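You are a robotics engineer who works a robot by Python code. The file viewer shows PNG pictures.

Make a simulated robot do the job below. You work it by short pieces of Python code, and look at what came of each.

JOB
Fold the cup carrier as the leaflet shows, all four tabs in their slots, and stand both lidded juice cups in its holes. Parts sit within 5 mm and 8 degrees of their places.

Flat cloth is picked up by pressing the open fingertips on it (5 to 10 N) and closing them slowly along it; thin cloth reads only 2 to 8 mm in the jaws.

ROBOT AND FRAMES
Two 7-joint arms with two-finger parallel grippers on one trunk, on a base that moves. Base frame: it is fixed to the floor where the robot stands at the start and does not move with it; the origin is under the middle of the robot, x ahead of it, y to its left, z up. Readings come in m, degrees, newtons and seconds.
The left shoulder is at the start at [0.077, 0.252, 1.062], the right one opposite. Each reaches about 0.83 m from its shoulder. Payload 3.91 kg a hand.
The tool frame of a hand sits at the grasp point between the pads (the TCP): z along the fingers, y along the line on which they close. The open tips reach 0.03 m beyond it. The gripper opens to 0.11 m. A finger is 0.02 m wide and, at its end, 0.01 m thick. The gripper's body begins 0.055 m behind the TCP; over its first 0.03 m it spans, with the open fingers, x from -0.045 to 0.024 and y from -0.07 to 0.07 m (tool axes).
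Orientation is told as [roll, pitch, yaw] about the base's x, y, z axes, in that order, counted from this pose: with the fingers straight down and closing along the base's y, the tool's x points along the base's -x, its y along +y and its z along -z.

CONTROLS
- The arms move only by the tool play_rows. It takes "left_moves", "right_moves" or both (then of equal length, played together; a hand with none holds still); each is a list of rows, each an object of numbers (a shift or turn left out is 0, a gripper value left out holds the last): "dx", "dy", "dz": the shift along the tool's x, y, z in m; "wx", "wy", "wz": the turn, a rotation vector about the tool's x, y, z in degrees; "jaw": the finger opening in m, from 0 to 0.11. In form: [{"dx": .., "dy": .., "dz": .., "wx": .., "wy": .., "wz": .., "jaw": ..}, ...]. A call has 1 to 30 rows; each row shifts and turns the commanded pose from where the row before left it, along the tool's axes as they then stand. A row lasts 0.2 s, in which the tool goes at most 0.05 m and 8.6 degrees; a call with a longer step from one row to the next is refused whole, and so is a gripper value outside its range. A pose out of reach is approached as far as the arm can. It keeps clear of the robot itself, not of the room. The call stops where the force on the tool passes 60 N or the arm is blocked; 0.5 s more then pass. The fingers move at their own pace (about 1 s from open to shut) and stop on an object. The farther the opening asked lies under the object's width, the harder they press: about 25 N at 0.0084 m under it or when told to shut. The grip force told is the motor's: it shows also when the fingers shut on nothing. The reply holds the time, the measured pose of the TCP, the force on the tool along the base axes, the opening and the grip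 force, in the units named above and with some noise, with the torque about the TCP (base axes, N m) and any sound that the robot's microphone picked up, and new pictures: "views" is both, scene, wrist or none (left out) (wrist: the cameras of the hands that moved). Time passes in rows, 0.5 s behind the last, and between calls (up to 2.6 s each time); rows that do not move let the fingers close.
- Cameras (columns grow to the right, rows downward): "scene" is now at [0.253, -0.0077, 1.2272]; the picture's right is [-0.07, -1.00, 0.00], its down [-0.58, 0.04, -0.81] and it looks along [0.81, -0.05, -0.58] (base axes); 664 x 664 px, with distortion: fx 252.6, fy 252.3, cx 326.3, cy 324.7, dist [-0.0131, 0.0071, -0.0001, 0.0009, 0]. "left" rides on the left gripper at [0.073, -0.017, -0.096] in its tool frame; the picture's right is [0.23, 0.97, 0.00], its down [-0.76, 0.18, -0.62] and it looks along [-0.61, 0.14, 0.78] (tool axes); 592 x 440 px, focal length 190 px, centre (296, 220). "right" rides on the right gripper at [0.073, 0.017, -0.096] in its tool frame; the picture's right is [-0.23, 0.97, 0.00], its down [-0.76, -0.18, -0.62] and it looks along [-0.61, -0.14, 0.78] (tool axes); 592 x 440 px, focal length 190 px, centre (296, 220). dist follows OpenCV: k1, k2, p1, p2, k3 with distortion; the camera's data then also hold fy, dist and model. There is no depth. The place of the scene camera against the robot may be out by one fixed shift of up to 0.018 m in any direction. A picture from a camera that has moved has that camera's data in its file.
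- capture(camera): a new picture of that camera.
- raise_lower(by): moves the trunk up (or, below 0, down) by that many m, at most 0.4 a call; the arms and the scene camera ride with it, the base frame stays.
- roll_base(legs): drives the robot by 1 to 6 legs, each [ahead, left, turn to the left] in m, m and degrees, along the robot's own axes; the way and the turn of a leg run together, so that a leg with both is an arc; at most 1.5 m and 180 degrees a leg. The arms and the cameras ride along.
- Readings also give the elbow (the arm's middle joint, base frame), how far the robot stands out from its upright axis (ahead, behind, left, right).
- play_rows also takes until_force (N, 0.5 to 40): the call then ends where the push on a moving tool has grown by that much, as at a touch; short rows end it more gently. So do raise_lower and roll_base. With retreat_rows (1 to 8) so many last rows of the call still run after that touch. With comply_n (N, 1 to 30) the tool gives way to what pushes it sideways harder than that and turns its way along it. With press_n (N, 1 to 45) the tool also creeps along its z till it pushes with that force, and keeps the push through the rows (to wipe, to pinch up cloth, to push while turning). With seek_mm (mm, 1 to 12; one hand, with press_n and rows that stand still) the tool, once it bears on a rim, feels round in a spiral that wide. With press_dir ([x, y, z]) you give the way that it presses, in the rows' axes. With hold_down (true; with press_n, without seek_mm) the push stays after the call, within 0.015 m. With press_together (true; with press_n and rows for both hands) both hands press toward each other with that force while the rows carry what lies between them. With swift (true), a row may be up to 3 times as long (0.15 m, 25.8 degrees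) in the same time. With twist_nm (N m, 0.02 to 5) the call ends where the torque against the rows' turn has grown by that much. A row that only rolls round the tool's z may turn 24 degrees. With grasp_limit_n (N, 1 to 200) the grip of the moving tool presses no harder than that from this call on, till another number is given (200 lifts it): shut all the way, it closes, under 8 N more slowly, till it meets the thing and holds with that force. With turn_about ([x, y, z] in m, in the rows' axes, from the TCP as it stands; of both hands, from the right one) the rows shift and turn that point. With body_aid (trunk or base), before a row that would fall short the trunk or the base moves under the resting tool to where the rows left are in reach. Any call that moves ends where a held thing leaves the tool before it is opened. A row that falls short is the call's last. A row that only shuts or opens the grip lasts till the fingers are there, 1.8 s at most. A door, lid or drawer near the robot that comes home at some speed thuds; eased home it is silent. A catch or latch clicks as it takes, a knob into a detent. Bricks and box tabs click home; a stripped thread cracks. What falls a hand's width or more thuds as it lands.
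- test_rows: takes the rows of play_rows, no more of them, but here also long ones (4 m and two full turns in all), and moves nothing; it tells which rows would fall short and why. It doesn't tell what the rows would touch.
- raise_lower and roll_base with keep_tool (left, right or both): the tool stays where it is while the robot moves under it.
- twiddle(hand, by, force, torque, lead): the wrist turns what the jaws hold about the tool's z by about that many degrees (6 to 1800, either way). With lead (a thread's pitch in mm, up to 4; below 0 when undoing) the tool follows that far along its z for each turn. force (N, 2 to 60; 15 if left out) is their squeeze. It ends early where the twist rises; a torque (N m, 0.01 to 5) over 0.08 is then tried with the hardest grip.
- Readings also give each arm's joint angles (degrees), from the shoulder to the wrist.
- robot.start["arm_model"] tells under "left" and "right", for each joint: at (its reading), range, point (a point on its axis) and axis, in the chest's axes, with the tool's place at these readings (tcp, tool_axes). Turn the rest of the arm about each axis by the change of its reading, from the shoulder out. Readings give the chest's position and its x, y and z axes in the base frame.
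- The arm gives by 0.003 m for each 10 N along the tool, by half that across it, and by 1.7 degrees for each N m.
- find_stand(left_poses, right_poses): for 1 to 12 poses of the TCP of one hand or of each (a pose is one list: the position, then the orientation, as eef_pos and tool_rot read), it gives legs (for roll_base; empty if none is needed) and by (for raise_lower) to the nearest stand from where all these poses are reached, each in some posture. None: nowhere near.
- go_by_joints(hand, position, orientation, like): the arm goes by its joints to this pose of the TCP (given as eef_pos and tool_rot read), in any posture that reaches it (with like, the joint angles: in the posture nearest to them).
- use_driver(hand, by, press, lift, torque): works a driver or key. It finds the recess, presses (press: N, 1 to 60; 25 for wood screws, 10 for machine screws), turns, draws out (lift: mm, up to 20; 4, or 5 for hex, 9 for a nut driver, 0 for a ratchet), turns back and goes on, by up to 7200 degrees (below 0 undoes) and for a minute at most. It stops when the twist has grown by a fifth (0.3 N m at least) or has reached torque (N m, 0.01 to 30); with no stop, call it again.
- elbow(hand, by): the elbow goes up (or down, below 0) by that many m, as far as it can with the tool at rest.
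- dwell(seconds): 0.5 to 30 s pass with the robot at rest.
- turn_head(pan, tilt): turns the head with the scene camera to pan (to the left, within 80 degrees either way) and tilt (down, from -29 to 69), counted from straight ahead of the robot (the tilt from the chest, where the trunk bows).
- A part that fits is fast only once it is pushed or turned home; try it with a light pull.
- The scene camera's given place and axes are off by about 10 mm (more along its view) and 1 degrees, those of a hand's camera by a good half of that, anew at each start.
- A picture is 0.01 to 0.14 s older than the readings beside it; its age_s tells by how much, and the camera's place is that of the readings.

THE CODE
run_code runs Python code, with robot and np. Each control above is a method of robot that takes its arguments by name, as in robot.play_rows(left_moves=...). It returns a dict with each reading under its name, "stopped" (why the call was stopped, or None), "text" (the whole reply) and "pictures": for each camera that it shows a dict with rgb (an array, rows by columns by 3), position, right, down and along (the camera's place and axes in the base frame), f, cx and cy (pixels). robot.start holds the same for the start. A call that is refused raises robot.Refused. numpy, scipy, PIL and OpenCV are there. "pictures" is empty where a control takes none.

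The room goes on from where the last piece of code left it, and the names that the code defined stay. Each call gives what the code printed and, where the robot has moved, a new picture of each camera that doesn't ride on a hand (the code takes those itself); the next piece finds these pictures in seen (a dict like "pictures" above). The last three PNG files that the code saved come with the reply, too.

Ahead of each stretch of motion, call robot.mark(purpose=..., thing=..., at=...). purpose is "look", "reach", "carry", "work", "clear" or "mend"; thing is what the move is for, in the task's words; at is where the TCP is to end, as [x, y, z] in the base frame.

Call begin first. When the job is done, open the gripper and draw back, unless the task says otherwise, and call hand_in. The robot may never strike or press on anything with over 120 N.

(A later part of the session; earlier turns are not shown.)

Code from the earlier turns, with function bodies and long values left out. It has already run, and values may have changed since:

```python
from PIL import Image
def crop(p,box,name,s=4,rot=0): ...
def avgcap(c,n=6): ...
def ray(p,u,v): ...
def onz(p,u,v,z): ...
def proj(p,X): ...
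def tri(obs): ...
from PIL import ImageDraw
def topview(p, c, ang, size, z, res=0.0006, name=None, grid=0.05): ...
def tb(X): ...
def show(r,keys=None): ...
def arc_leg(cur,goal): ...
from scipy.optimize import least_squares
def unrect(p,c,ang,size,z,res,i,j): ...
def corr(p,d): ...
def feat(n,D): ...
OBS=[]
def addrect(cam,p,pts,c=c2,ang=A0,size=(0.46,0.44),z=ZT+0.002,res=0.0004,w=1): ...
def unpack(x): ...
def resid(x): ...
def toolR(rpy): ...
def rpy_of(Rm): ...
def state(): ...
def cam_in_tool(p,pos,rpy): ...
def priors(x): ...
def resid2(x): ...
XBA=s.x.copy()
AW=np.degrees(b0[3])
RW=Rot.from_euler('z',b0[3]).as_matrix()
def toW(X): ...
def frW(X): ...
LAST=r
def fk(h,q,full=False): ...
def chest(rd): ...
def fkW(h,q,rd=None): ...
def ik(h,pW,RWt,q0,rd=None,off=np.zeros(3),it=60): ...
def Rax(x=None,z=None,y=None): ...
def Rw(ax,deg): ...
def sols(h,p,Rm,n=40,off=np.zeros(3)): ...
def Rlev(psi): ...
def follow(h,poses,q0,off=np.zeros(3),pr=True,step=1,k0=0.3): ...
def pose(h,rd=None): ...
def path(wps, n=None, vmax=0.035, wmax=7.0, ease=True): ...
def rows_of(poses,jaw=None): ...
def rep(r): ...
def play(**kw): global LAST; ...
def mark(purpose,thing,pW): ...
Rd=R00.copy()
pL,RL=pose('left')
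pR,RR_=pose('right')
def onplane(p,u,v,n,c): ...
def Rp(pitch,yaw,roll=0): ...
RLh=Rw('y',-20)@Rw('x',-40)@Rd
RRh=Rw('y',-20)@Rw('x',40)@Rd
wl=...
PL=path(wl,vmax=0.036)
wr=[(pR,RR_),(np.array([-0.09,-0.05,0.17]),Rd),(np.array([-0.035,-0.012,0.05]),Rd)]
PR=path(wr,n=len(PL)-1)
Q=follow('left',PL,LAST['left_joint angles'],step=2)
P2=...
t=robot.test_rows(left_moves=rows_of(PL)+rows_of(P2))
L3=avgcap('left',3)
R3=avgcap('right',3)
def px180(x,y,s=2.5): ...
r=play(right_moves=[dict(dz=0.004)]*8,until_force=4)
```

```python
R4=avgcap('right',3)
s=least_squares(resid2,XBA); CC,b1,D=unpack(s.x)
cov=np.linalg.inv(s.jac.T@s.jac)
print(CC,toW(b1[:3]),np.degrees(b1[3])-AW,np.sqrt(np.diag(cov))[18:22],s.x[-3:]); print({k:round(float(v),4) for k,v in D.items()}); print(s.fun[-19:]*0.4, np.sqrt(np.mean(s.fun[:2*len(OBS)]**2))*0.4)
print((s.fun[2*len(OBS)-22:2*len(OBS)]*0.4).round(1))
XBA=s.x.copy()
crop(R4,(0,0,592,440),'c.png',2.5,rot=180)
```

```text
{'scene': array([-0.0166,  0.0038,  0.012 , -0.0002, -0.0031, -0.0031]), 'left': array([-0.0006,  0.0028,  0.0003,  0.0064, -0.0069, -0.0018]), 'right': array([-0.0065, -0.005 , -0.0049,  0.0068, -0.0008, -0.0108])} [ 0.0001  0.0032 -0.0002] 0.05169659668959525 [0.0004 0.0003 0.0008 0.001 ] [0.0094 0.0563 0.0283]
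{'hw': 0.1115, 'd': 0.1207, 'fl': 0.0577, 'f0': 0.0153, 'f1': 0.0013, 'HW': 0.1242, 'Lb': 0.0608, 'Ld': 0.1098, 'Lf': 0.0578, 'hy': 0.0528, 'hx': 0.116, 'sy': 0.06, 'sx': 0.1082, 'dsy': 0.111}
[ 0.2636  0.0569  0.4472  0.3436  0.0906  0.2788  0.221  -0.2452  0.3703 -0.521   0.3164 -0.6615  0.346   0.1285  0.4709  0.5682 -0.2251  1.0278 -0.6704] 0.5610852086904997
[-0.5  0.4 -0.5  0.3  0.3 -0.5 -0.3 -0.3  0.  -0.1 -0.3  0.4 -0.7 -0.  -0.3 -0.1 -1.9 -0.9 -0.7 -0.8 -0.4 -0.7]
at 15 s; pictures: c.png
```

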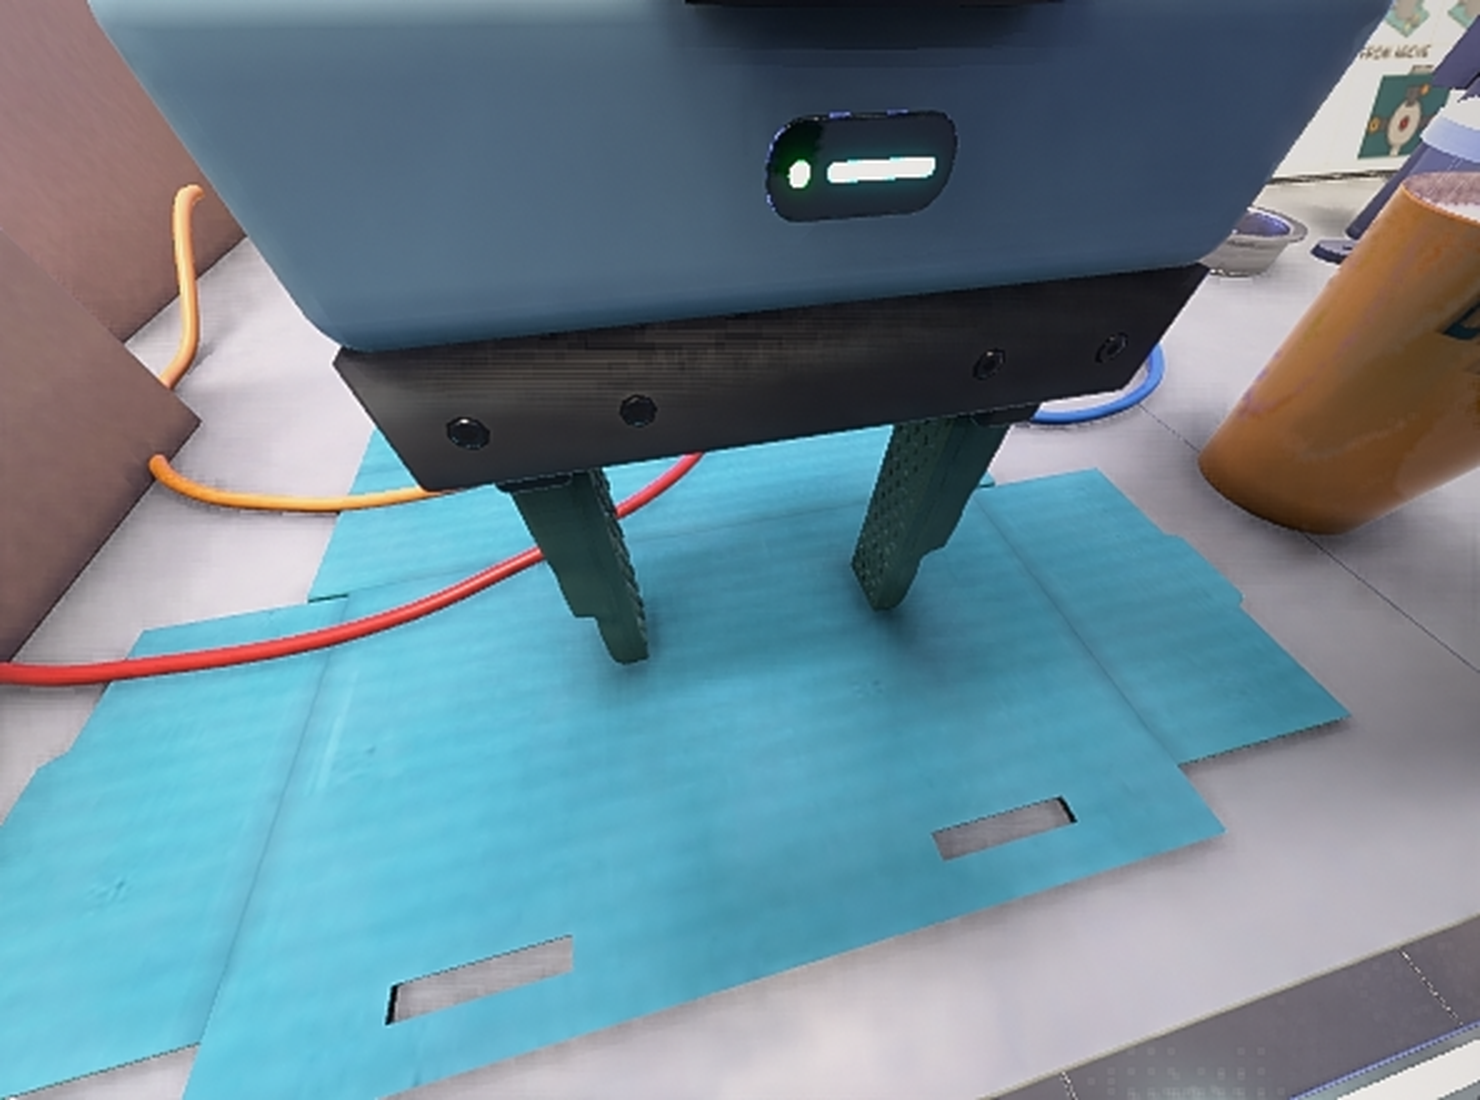

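```python
OW=frW([0.0,0.003,-0.003])
print(pose('right')[0],pose('left')[0])
mark('work','cup carrier',[-0.109,-0.016,0.0305])
r=play(right_moves=[{},{},{},dict(dx=0.005),dict(dx=0.011),dict(dx=0.015),dict(dx=0.015),dict(dx=0.014),dict(dx=0.010),dict(dx=0.005),{}],press_n=8,hold_down=True)
L5=avgcap('left',3);R5=avgcap('right',3)
crop(L5,(0,0,592,440),'b.png',2.5,rot=180)
crop(R5,(0,0,592,440),'c.png',2.5,rot=180)
```

```text
[-0.0337 -0.0163  0.0306] [-0.1925  0.2112  0.0334]
t=17.5 stopped=None
 left: p=[-0.1926  0.2112  0.0335] rpy=[-39.6 -20.   -0.2] F=[-0.1 -0.1  0. ] T=[-0.   -0.04 -0.02] jaw=0.0 g=18.7 q=[  90   77 -104  130 -101   25 -142]
 right: p=[-0.1083 -0.0143  0.0313] rpy=[ 0.  -0.3  0.1] F=[ 2.7 -0.5  6.5] T=[-0.03 -0.08  0.05] jaw=0.0701 g=0.0 q=[  99   14  -96   97 -104   83  -95] ["right joints allow a turn about the tool's z of: [280.0, -80.0]"]
at 17 s; pictures: scene, b.png, c.png
```

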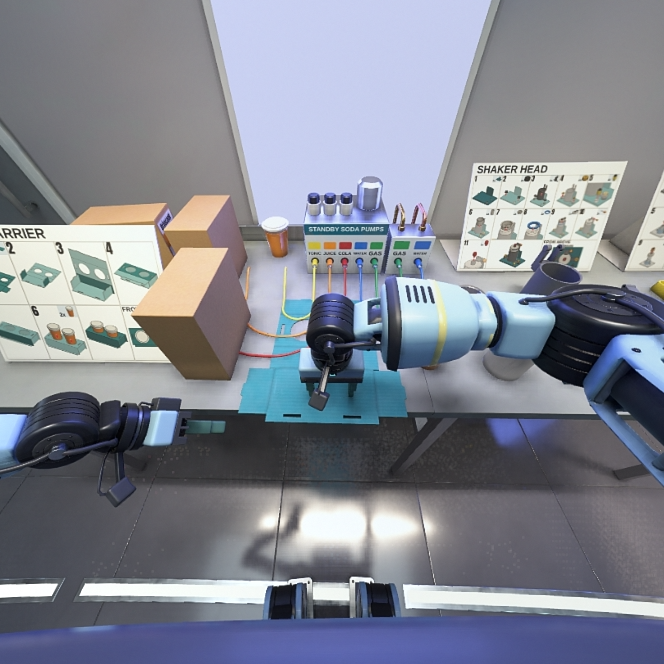

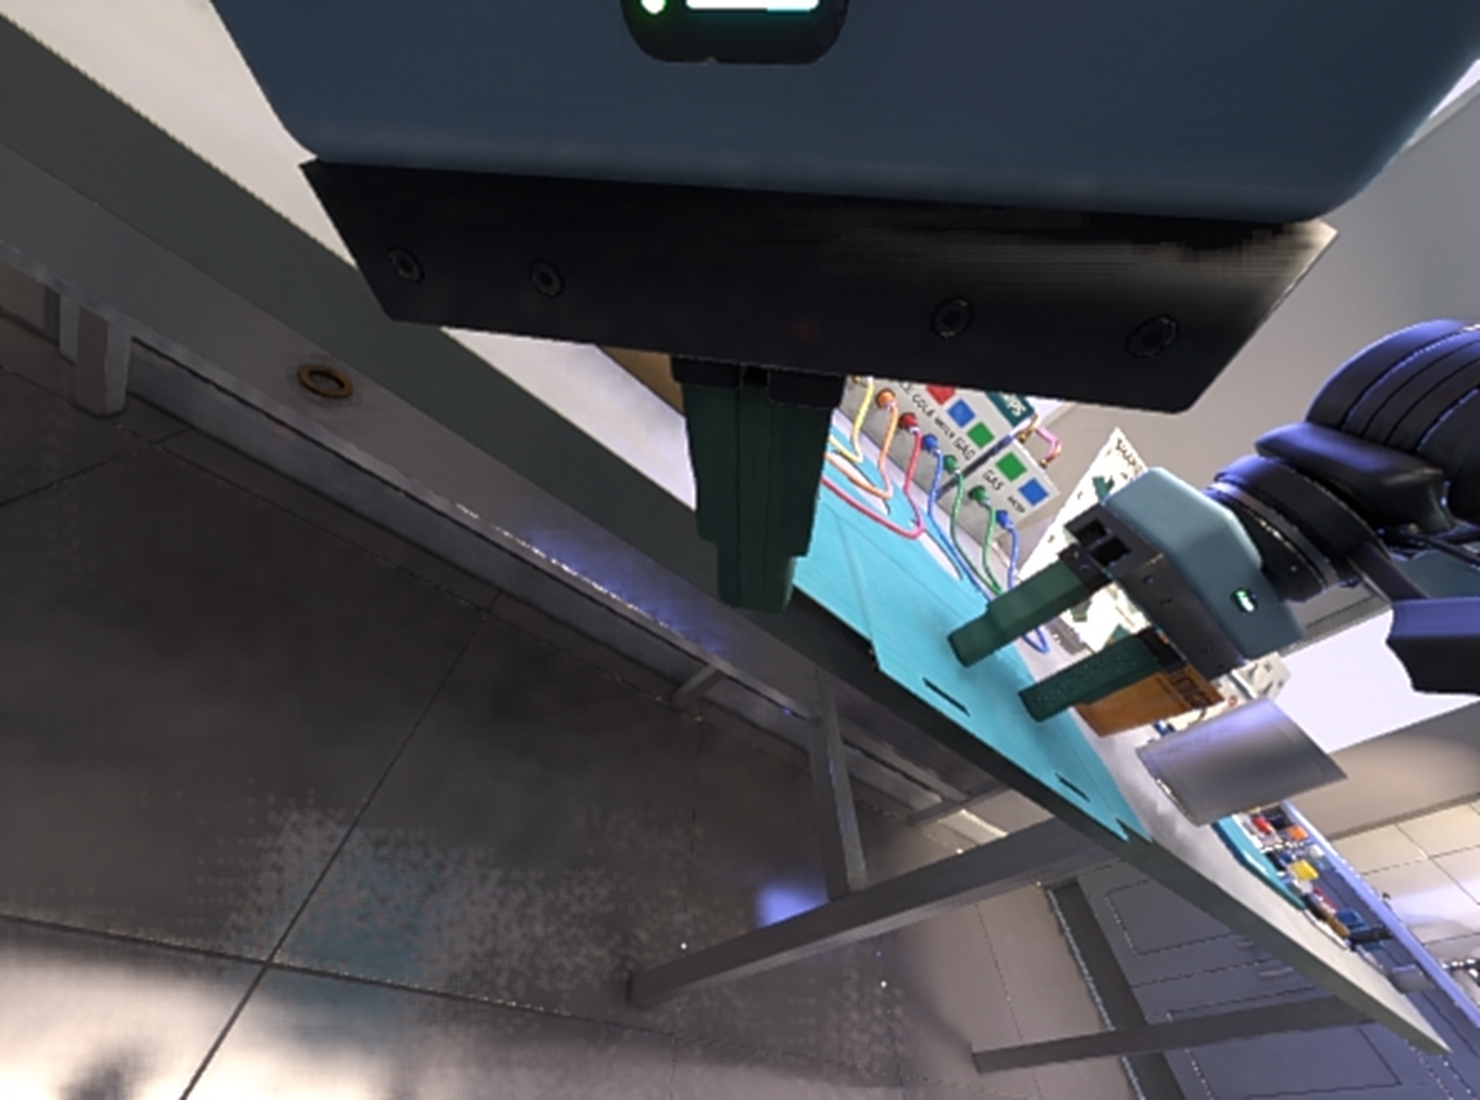

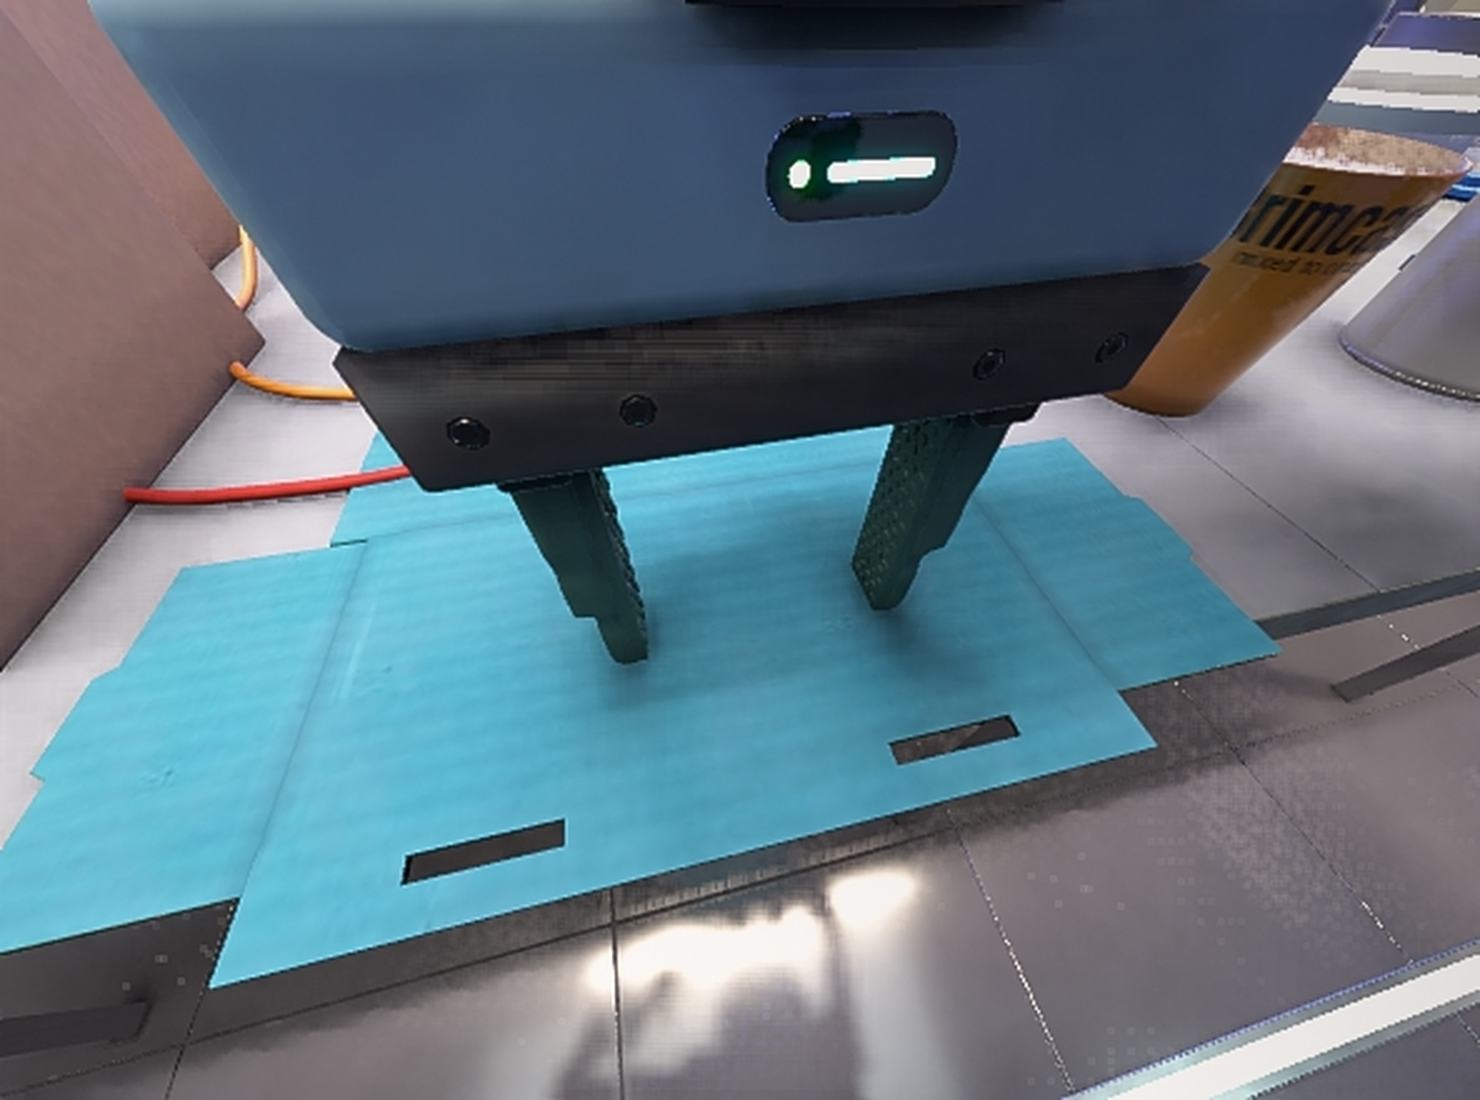

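```python
D={k:float(v) for k,v in D.items()}; TH=0.0028
def W(p,cam):  # corrected picture with pose in W
    q=corr(p,CC[cam]); q['position']=toW(q['position'])
    for k in ['right','down','along']: q[k]=RW.T@q[k]
    return q
def frames(B):
    # B: x,y,yaw, aL,aR,ab,ad,af (deg), z, pitch, roll ; panel frames with origin on crease at mid thickness
    Rb=Rw('z',B['yaw'])@Rw('y',B.get('pitch',0))@Rw('x',B.get('roll',0)); o=np.array([B['x'],B['y'],B.get('z',0)+TH/2])
    F={'base':(o,Rb)}
    F['L']=(o+Rb@[0,D['hw'],0],Rb@Rw('x',B['aL'])); F['R']=(o+Rb@[0,-D['hw'],0],Rb@Rw('x',-B['aR']))
    R1=Rb@Rw('y',-B['ab']); F['back']=(o,R1)
    o2=o+R1@[D['Lb'],0,0]; R2_=R1@Rw('y',-B['ad']); F['deck']=(o2,R2_)
    o3=o2+R2_@[D['Ld'],0,0]; F['front']=(o3,R2_@Rw('y',-B['af']))
    return F
def polys():
    d,hw,HW,fl=D['d'],D['hw'],D['HW'],D['fl']; tx=-0.055; Pn=[]
    Pn.append(('base',[(0,hw),(-d,hw),(-d,-hw),(0,-hw)]))
    for s_ in (1,-1):
        Pn.append(('base',[(-D['sx']+a*0.004,s_*D['sy']+b*0.018) for a,b in [(1,1),(1,-1),(-1,-1),(-1,1)]]))
        Pn.append(('L' if s_>0 else 'R',[(-D['f1'],0),(-D['f1'],s_*fl),(tx+0.0155,s_*fl),(tx+0.014,s_*(fl+0.004)),(tx-0.014,s_*(fl+0.004)),(tx-0.0155,s_*fl),(-d+D['f0'],s_*fl),(-d+D['f0'],0)]))
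        Pn.append(('deck',[(D['hx']-D['Lb']+0.037*np.cos(a),s_*D['hy']+0.037*np.sin(a)) for a in np.linspace(0,2*np.pi,32,endpoint=False)]))
        Pn.append(('deck',[(D['hx']-D['Lb']+a*0.018,s_*D['dsy']+b*0.004) for a,b in [(1,1),(1,-1),(-1,-1),(-1,1)]]))
    for n,L in [('back',D['Lb']),('deck',D['Ld'])]: Pn.append((n,[(0,HW),(L,HW),(L,-HW),(0,-HW)]))
    L=D['Lf']; sy=D['sy']
    Pn.append(('front',[(0,HW),(L,HW),(L,sy+.0155),(L+.004,sy+.014),(L+.004,sy-.014),(L,sy-.0155),(L,-sy+.0155),(L+.004,-sy+.014),(L+.004,-sy-.014),(L,-sy-.0155),(L,-HW),(0,-HW)]))
    return Pn
def pt(B,n,x,y,side=1):
    o,Rm=frames(B)[n]; return o+Rm@np.array([x,y,side*TH/2])
def view(q,name,box=None,s=2.5,rot=0,B=None,side=1,extra=None,gain=1.0):
    H,Wd=q['rgb'].shape[:2]; box=box or (0,0,Wd,H)
    rgb=q['rgb'] if gain==1 else (255*(q['rgb']/255.)**(1/gain)).astype(np.uint8)
    im=Image.fromarray(rgb).crop(box); im=im.resize((int(im.width*s),int(im.height*s)),Image.LANCZOS); d=ImageDraw.Draw(im)
    def line(X,col):
        X=np.array(X); XX=np.concatenate([np.linspace(X[i],X[i+1],6) for i in range(len(X)-1)])
        ok=(XX-q['position'])@q['along']>0.01; uv=(proj(q,XX)+0.5-np.array(box[:2]))*s
        for i in range(len(uv)-1):
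            if ok[i] and ok[i+1]: d.line([tuple(uv[i]),tuple(uv[i+1])],fill=col)
    if B is not None:
        for n,pl in polys(): line([pt(B,n,x,y,side) for x,y in pl+[pl[0]]],(255,0,0))
    for X in (extra or []): line(X,(255,255,0))
    if rot: im=im.rotate(rot,expand=True)
    im.save(name)
    VIEW[name]=(box,s,rot,im.size)
VIEW={}
def pk(name,x,y):
    box,s,rot,sz=VIEW[name]
    if rot==180: x,y=sz[0]-x,sz[1]-y
    return np.array([box[0]+x/s-0.5,box[1]+y/s-0.5])
def fitB(B,free,obs):
    def mk(v): Bn=dict(B); Bn.update(zip(free,map(float,v))); return Bn
    f=lambda v:np.concatenate([proj(q,pt(mk(v),*ft))[0]-uv for q,ft,uv in obs])
    s=least_squares(f,[B.get(k,0) for k in free],x_scale=[0.001 if k in 'xyz' else 1 for k in free])
    print('res',s.fun.round(1)); Bn=mk(s.x); print({k:round(v,4) for k,v in Bn.items()}); return Bn
d_,hw,fl,HW=D['d'],D['hw'],D['fl'],D['HW']; xf=-d_+D['f0']
B=dict(x=-0.055,y=0,yaw=0,aL=0,aR=0,ab=0,ad=0,af=0)
R5w=W(R5,'right');L5w=W(L5,'left')
B=fitB(B,['x','y','yaw','z'],[(R5w,('base',-d_,hw),px180(210,988)),(R5w,('base',-d_,-hw),px180(1157,745)),(R5w,('R',xf,-fl),px180(1281,652)),(R5w,('R',-D['f1'],-fl),px180(1059,438)),(R5w,('L',-D['f1'],fl),px180(181,569)),(R5w,('base',xf,hw),px180(239,897))])
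print('table edge',onz(R5w,*px180(1262,625),0),onz(R5w,*px180(1478,572),0),[onz(W(R4,'right'),*px180(*a),0) for a in [(990,1098),(1478,900)]],[onz(L5w,*px180(*a),0) for a in [(445,328),(690,508),(1300,940)]])
view(L5w,'b.png',(100,60,400,260),5,180,B); view(R5w,'c.png',None,2.5,180,B)
```

```text
res [ 0.9 -0.3  0.4  0.4  0.3  0.4 -1.5 -0.6 -0.1 -0.4 -0.7  0.3]
{'x': -0.0513, 'y': 0.0017, 'yaw': -0.6084, 'aL': 0, 'aR': 0, 'ab': 0, 'ad': 0, 'af': 0, 'z': -0.0003}
table edge [-0.1492 -0.1726  0.    ] [-0.1487 -0.2663  0.    ] [array([-0.1461, -0.0331,  0.    ]), array([-0.1443, -0.1592,  0.    ])] [array([-0.1468,  0.3066,  0.    ]), array([-0.1489,  0.2164,  0.    ]), array([-0.1385, -0.5735,  0.    ])]
at 17 s; pictures: b.png, c.png
```

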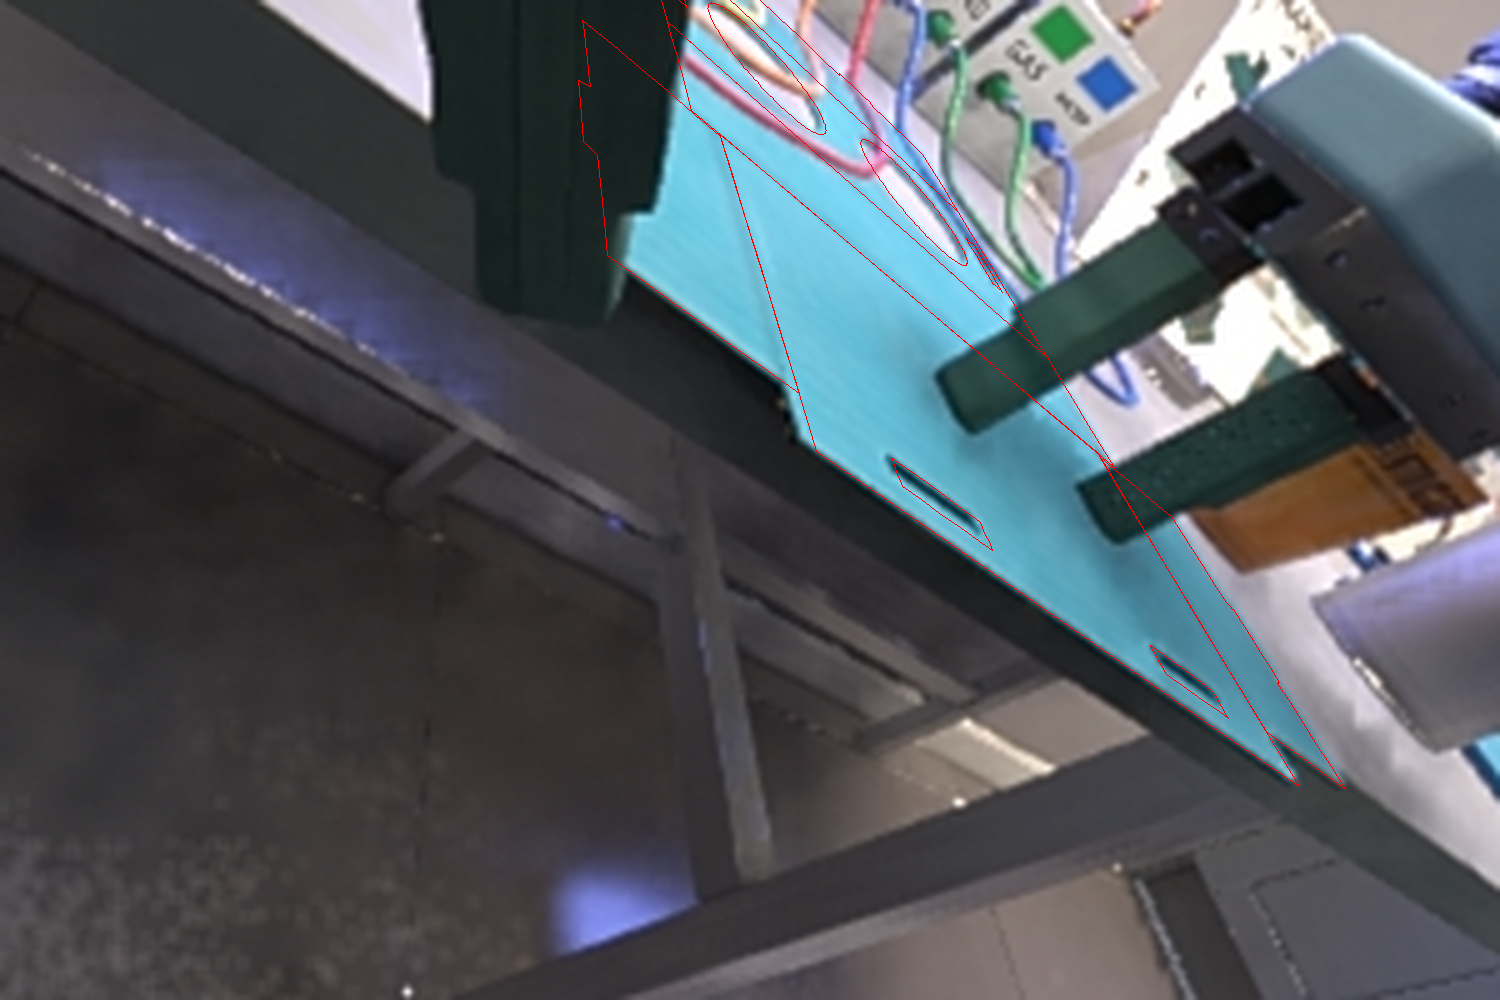

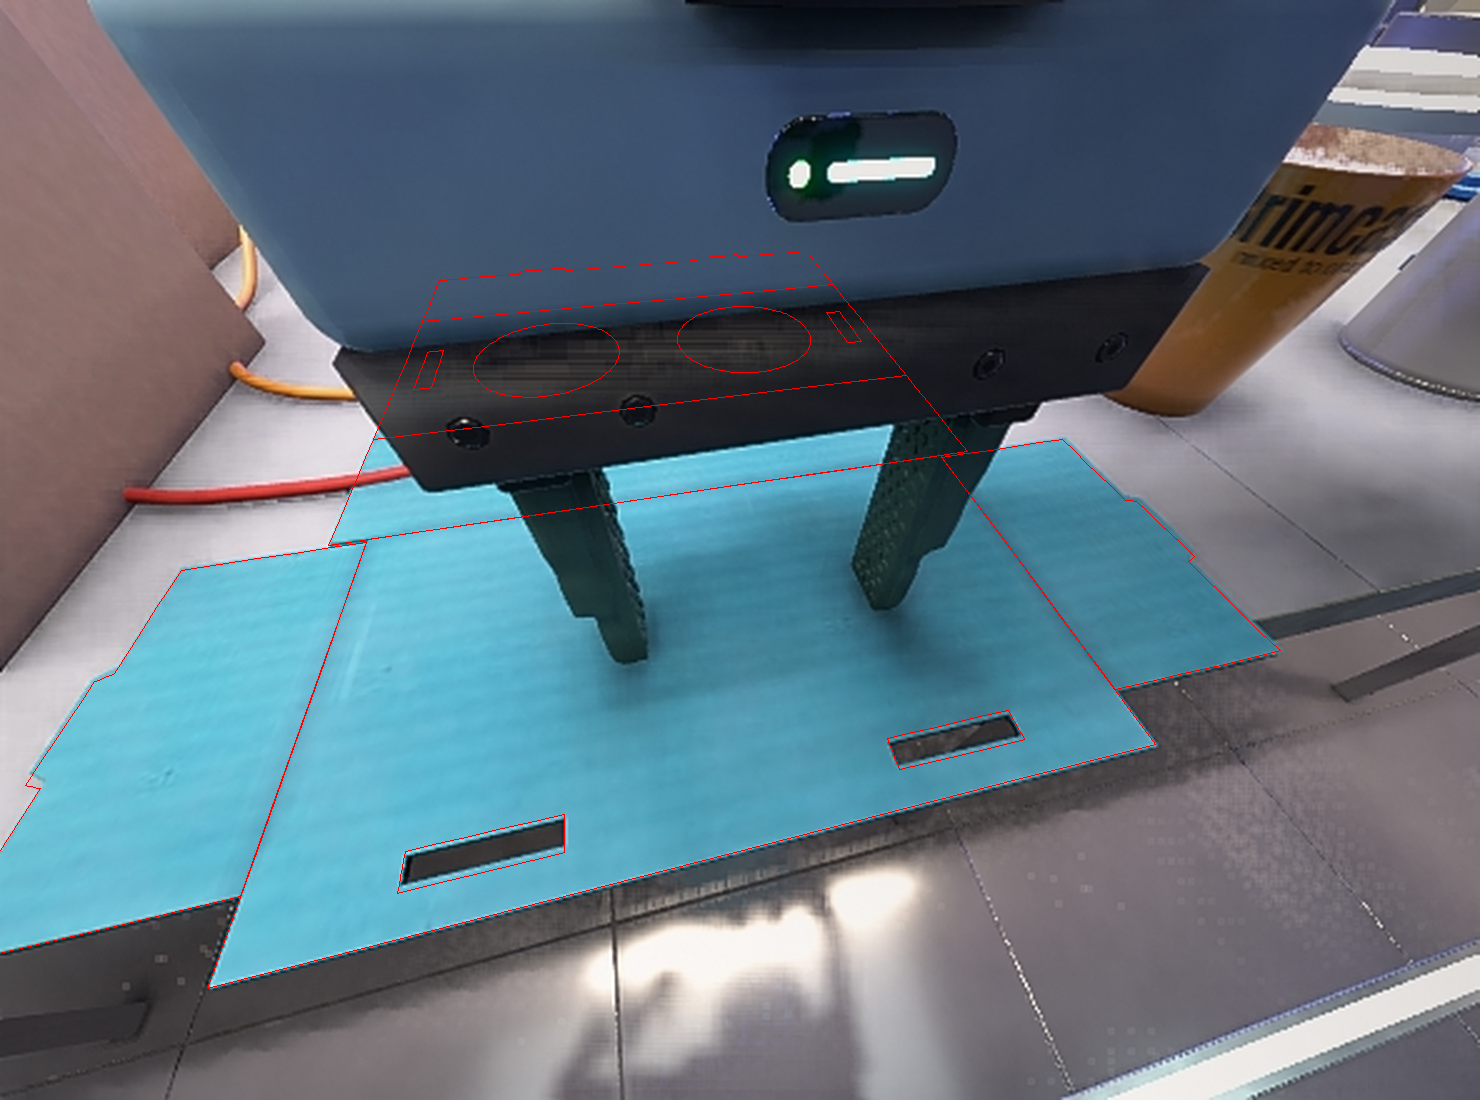

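```python
mark('work','cup carrier',[-0.131,-0.014,0.0305])
r=play(right_moves=[{},dict(dx=0.003),dict(dx=0.005),dict(dx=0.006),dict(dx=0.006),dict(dx=0.003),{}],press_n=11,hold_down=True)
L6=avgcap('left',3);R6=avgcap('right',3);L6w=W(L6,'left');R6w=W(R6,'right')
B['x']-=0.023
view(L6w,'b.png',(100,60,400,260),5,180,B); view(R6w,'c.png',None,2.5,180,B)
```

```text
t=19.1 stopped=None
 left: p=[-0.1926  0.2111  0.0335] rpy=[-39.6 -20.   -0.2] F=[0.3 0.2 0.3] T=[-0.01  0.04  0.01] jaw=0.0 g=18.9 q=[  90   77 -104  130 -101   25 -142]
 right: p=[-0.1312 -0.0142  0.0314] rpy=[-0.  -0.4  0.1] F=[ 3.9 -0.8 12.1] T=[-0.07 -0.1  -0.03] jaw=0.07 g=0.0 q=[  98   15  -96  101 -105   83  -91] ["right joints allow a turn about the tool's z of: [280.0, -80.0]"]
at 19 s; pictures: scene, b.png, c.png
```

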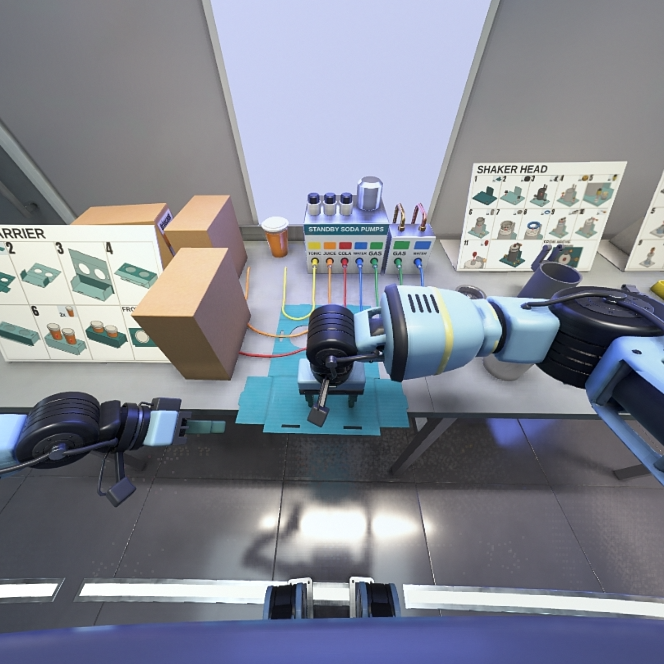

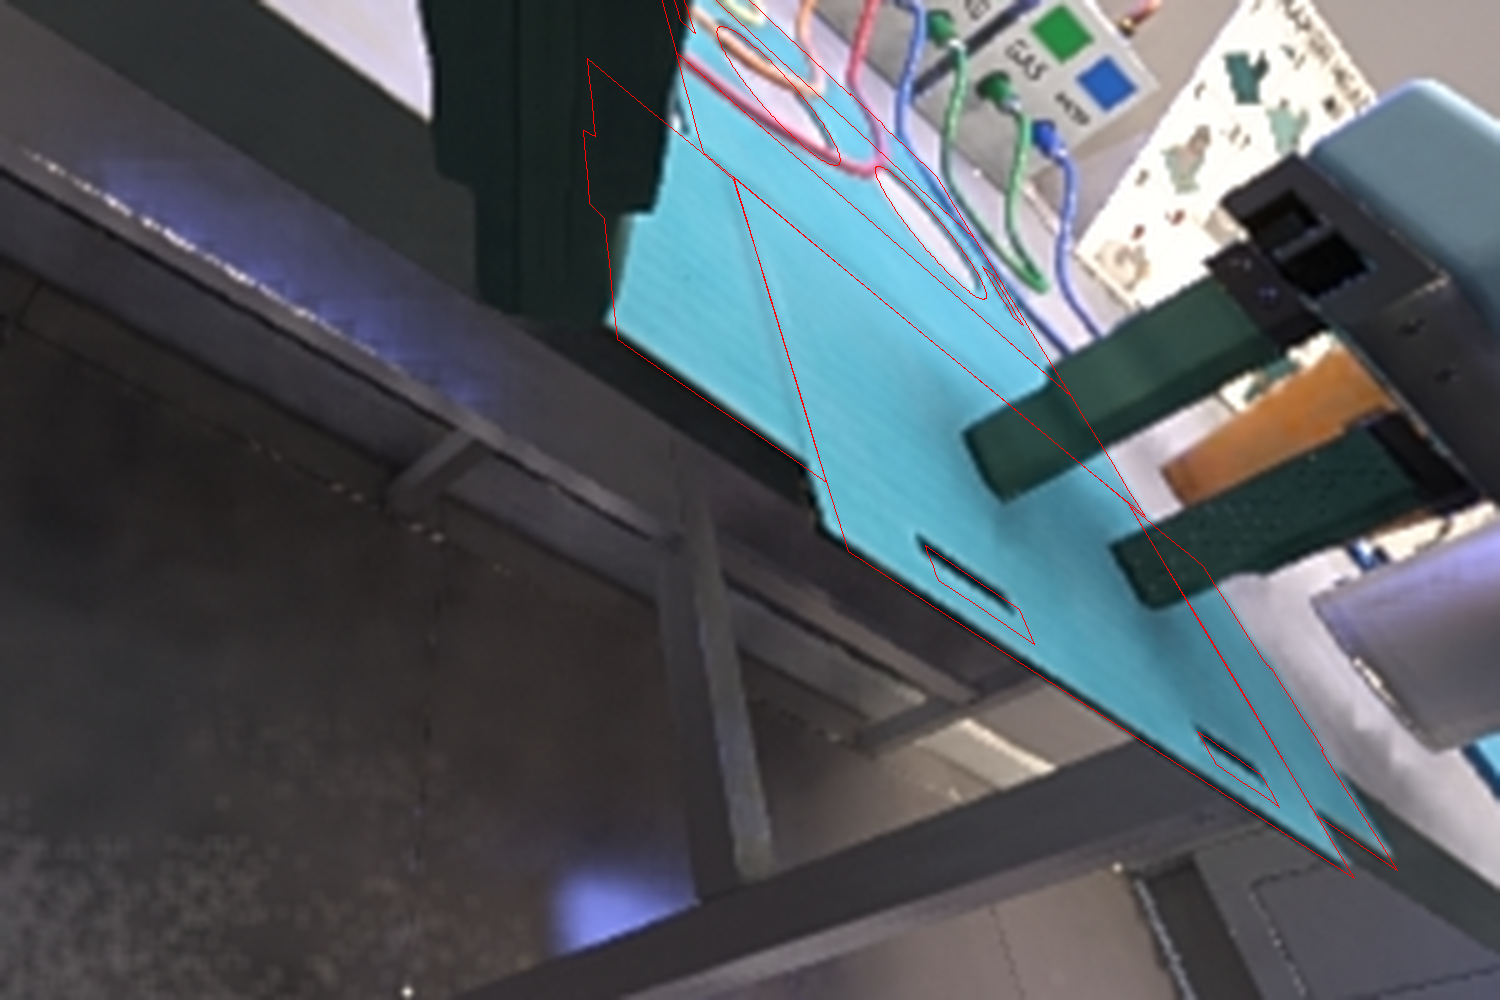

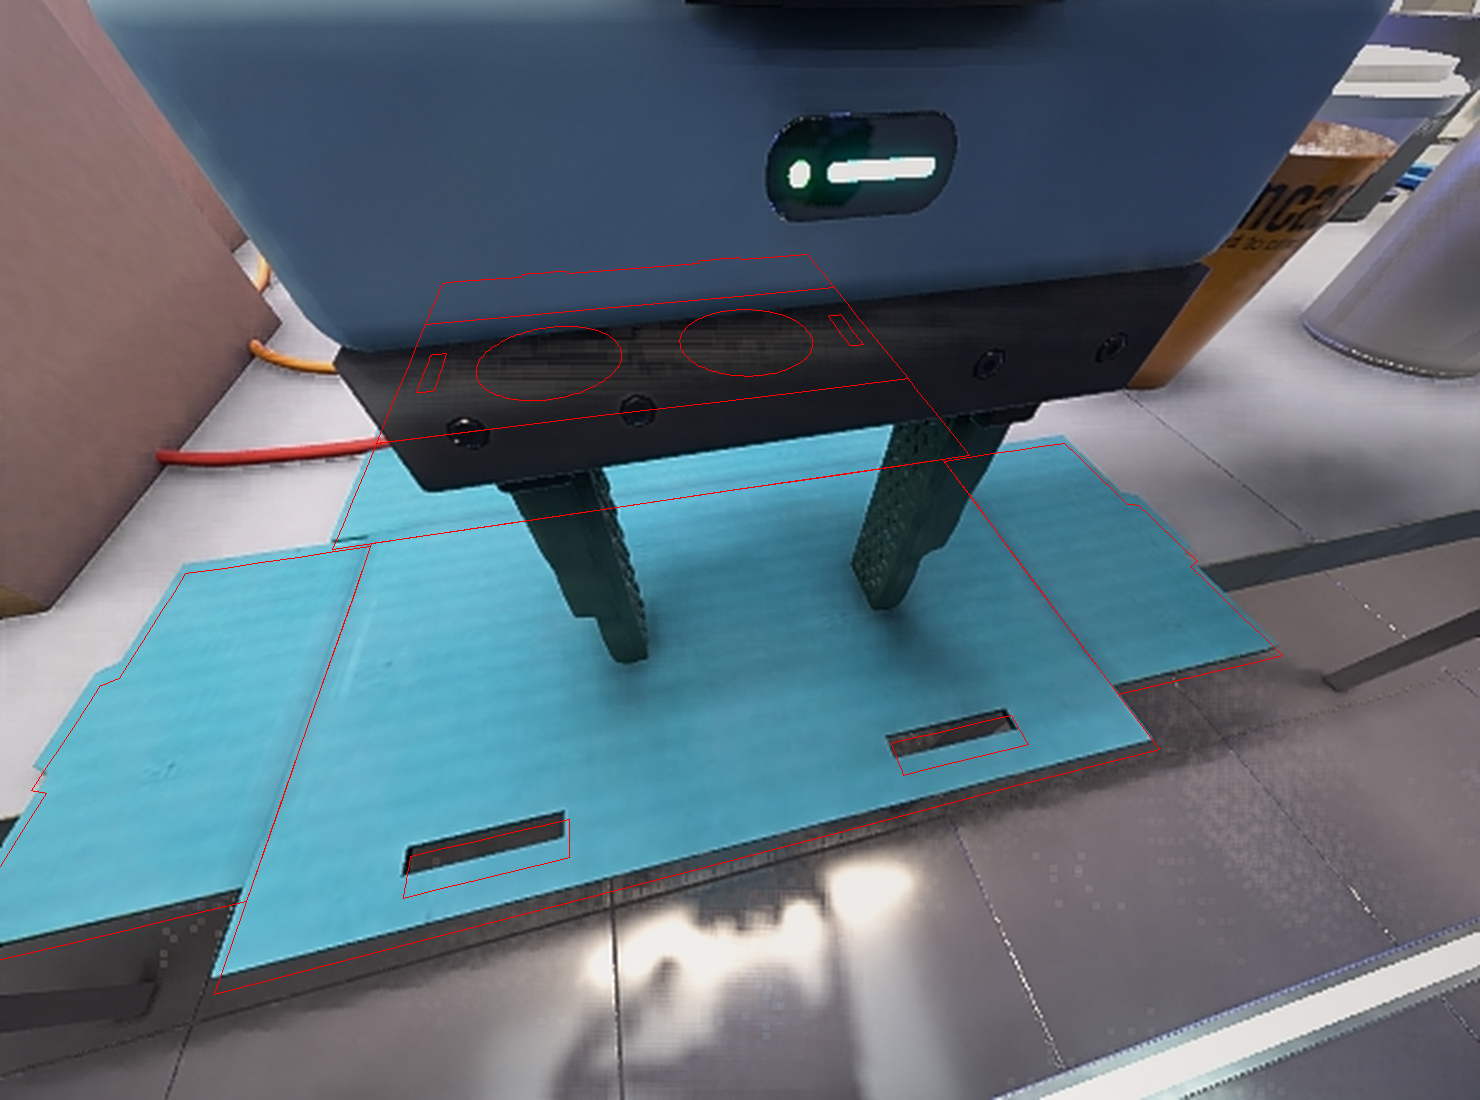

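```python
B=fitB(B,['x','y','yaw','z'],[(R6w,('base',-d_,hw),px180(212,979)),(R6w,('base',-d_,-hw),px180(1153,740)),(R6w,('R',xf,-fl),px180(1276,647)),(R6w,('R',-D['f1'],-fl),px180(1061,435)),(R6w,('L',-D['f1'],fl),px180(184,565)),(R6w,('base',xf,hw),px180(241,888))])
B['z']=0
print('slot',[(onz(R6w,*px180(*a),TH)-[B['x'],B['y'],0]).round(4) for a in [(406,847),(564,811),(564,837),(402,877)]])
print('tab',[(onz(R6w,*px180(*a),TH)-[B['x'],B['y'],0]).round(4) for a in [(120,663),(94,673),(34,766),(45,771)]])
print('Lcam',onz(L6w,*pk('b.png',823,529),TH),onz(L6w,*pk('b.png',806,463),TH),pt(B,'base',-d_,hw),pt(B,'base',xf,hw))
def hookE(h): return np.array([0,-0.009 if h=='left' else 0.009,0.0285])
def hook_pose(h,E): Rm=RLh if h=='left' else RRh; return (np.array(E)-Rm@hookE(h),Rm)
def arcE(h,yh,X,ang,rad=0.046):
    s_=1 if h=='left' else -1; a=np.radians(ang); return np.array([X,yh+s_*rad*np.cos(a),TH/2+rad*np.sin(a)])
yhL=0.117
Es=[(-0.178,0.185,0.0),(-0.167,0.168,-0.015),(-0.166,0.163,-0.010)]+[arcE('left',yhL,X,a) for X,a in [(-0.166,0),(-0.165,15),(-0.163,30),(-0.161,45),(-0.16,60),(-0.16,72),(-0.16,82),(-0.16,88)]]
PL=[pose('left')]+[hook_pose('left',E) for E in Es]
print(robot.test_rows(left_moves=rows_of(PL))['text'])
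mark('work','left end flap',PL[-1][0])
r=play(left_moves=rows_of(PL)+[{},{}]); CL=PL[-1]; print(CL[0])
def snap(n=3):
    return W(avgcap('left',n),'left'),W(avgcap('right',n),'right')
Lw,Rw_=snap(); B['aL']=90
view(Lw,'b.png',(100,60,400,260),5,180,B); view(Rw_,'c.png',None,2.5,180,B)
```

```text
res [ 0.7  0.1  0.1  0.6 -0.3  0.1 -0.  -1.   0.2 -0.3 -0.7  0.1]
{'x': -0.0717, 'y': 0.0024, 'yaw': -0.6269, 'aL': 0, 'aR': 0, 'ab': 0, 'ad': 0, 'af': 0, 'z': 0.001}
slot [array([-0.1037,  0.0796,  0.0028]), array([-0.1042,  0.0436,  0.0028]), array([-0.1099,  0.0435,  0.0028]), array([-0.1097,  0.0793,  0.0028])]
tab [array([-0.0351,  0.1711,  0.0028]), array([-0.037 ,  0.1766,  0.0028]), array([-0.0632,  0.1761,  0.0028]), array([-0.0653,  0.1726,  0.0028])]
Lcam [-0.1925  0.1217  0.0028] [-0.1774  0.1208  0.0028] [-0.1912  0.1153  0.0028] [-0.1759  0.1151  0.0028]
every row is in reach
t=21.8 stopped=None
 left: p=[-0.166   0.146   0.0619] rpy=[-40.  -20.   -0.1] F=[ 0.   1.6 -2.4] T=[0.09 0.   0.01] jaw=0.0 g=18.6 q=[  92   66  -99  131 -113   32 -120]
 right: p=[-0.1316 -0.0142  0.0314] rpy=[ 0.  -0.3  0.1] F=[ 2.7 -1.7 11. ] T=[-0.   -0.05  0.03] jaw=0.07 g=0.0 q=[  98   15  -96  101 -105   83  -91] ["left joints allow a turn about the tool's z of: [100.0, -300.0]"]
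[-0.1655  0.1438  0.0625]
at 22 s; pictures: scene, b.png, c.png
```

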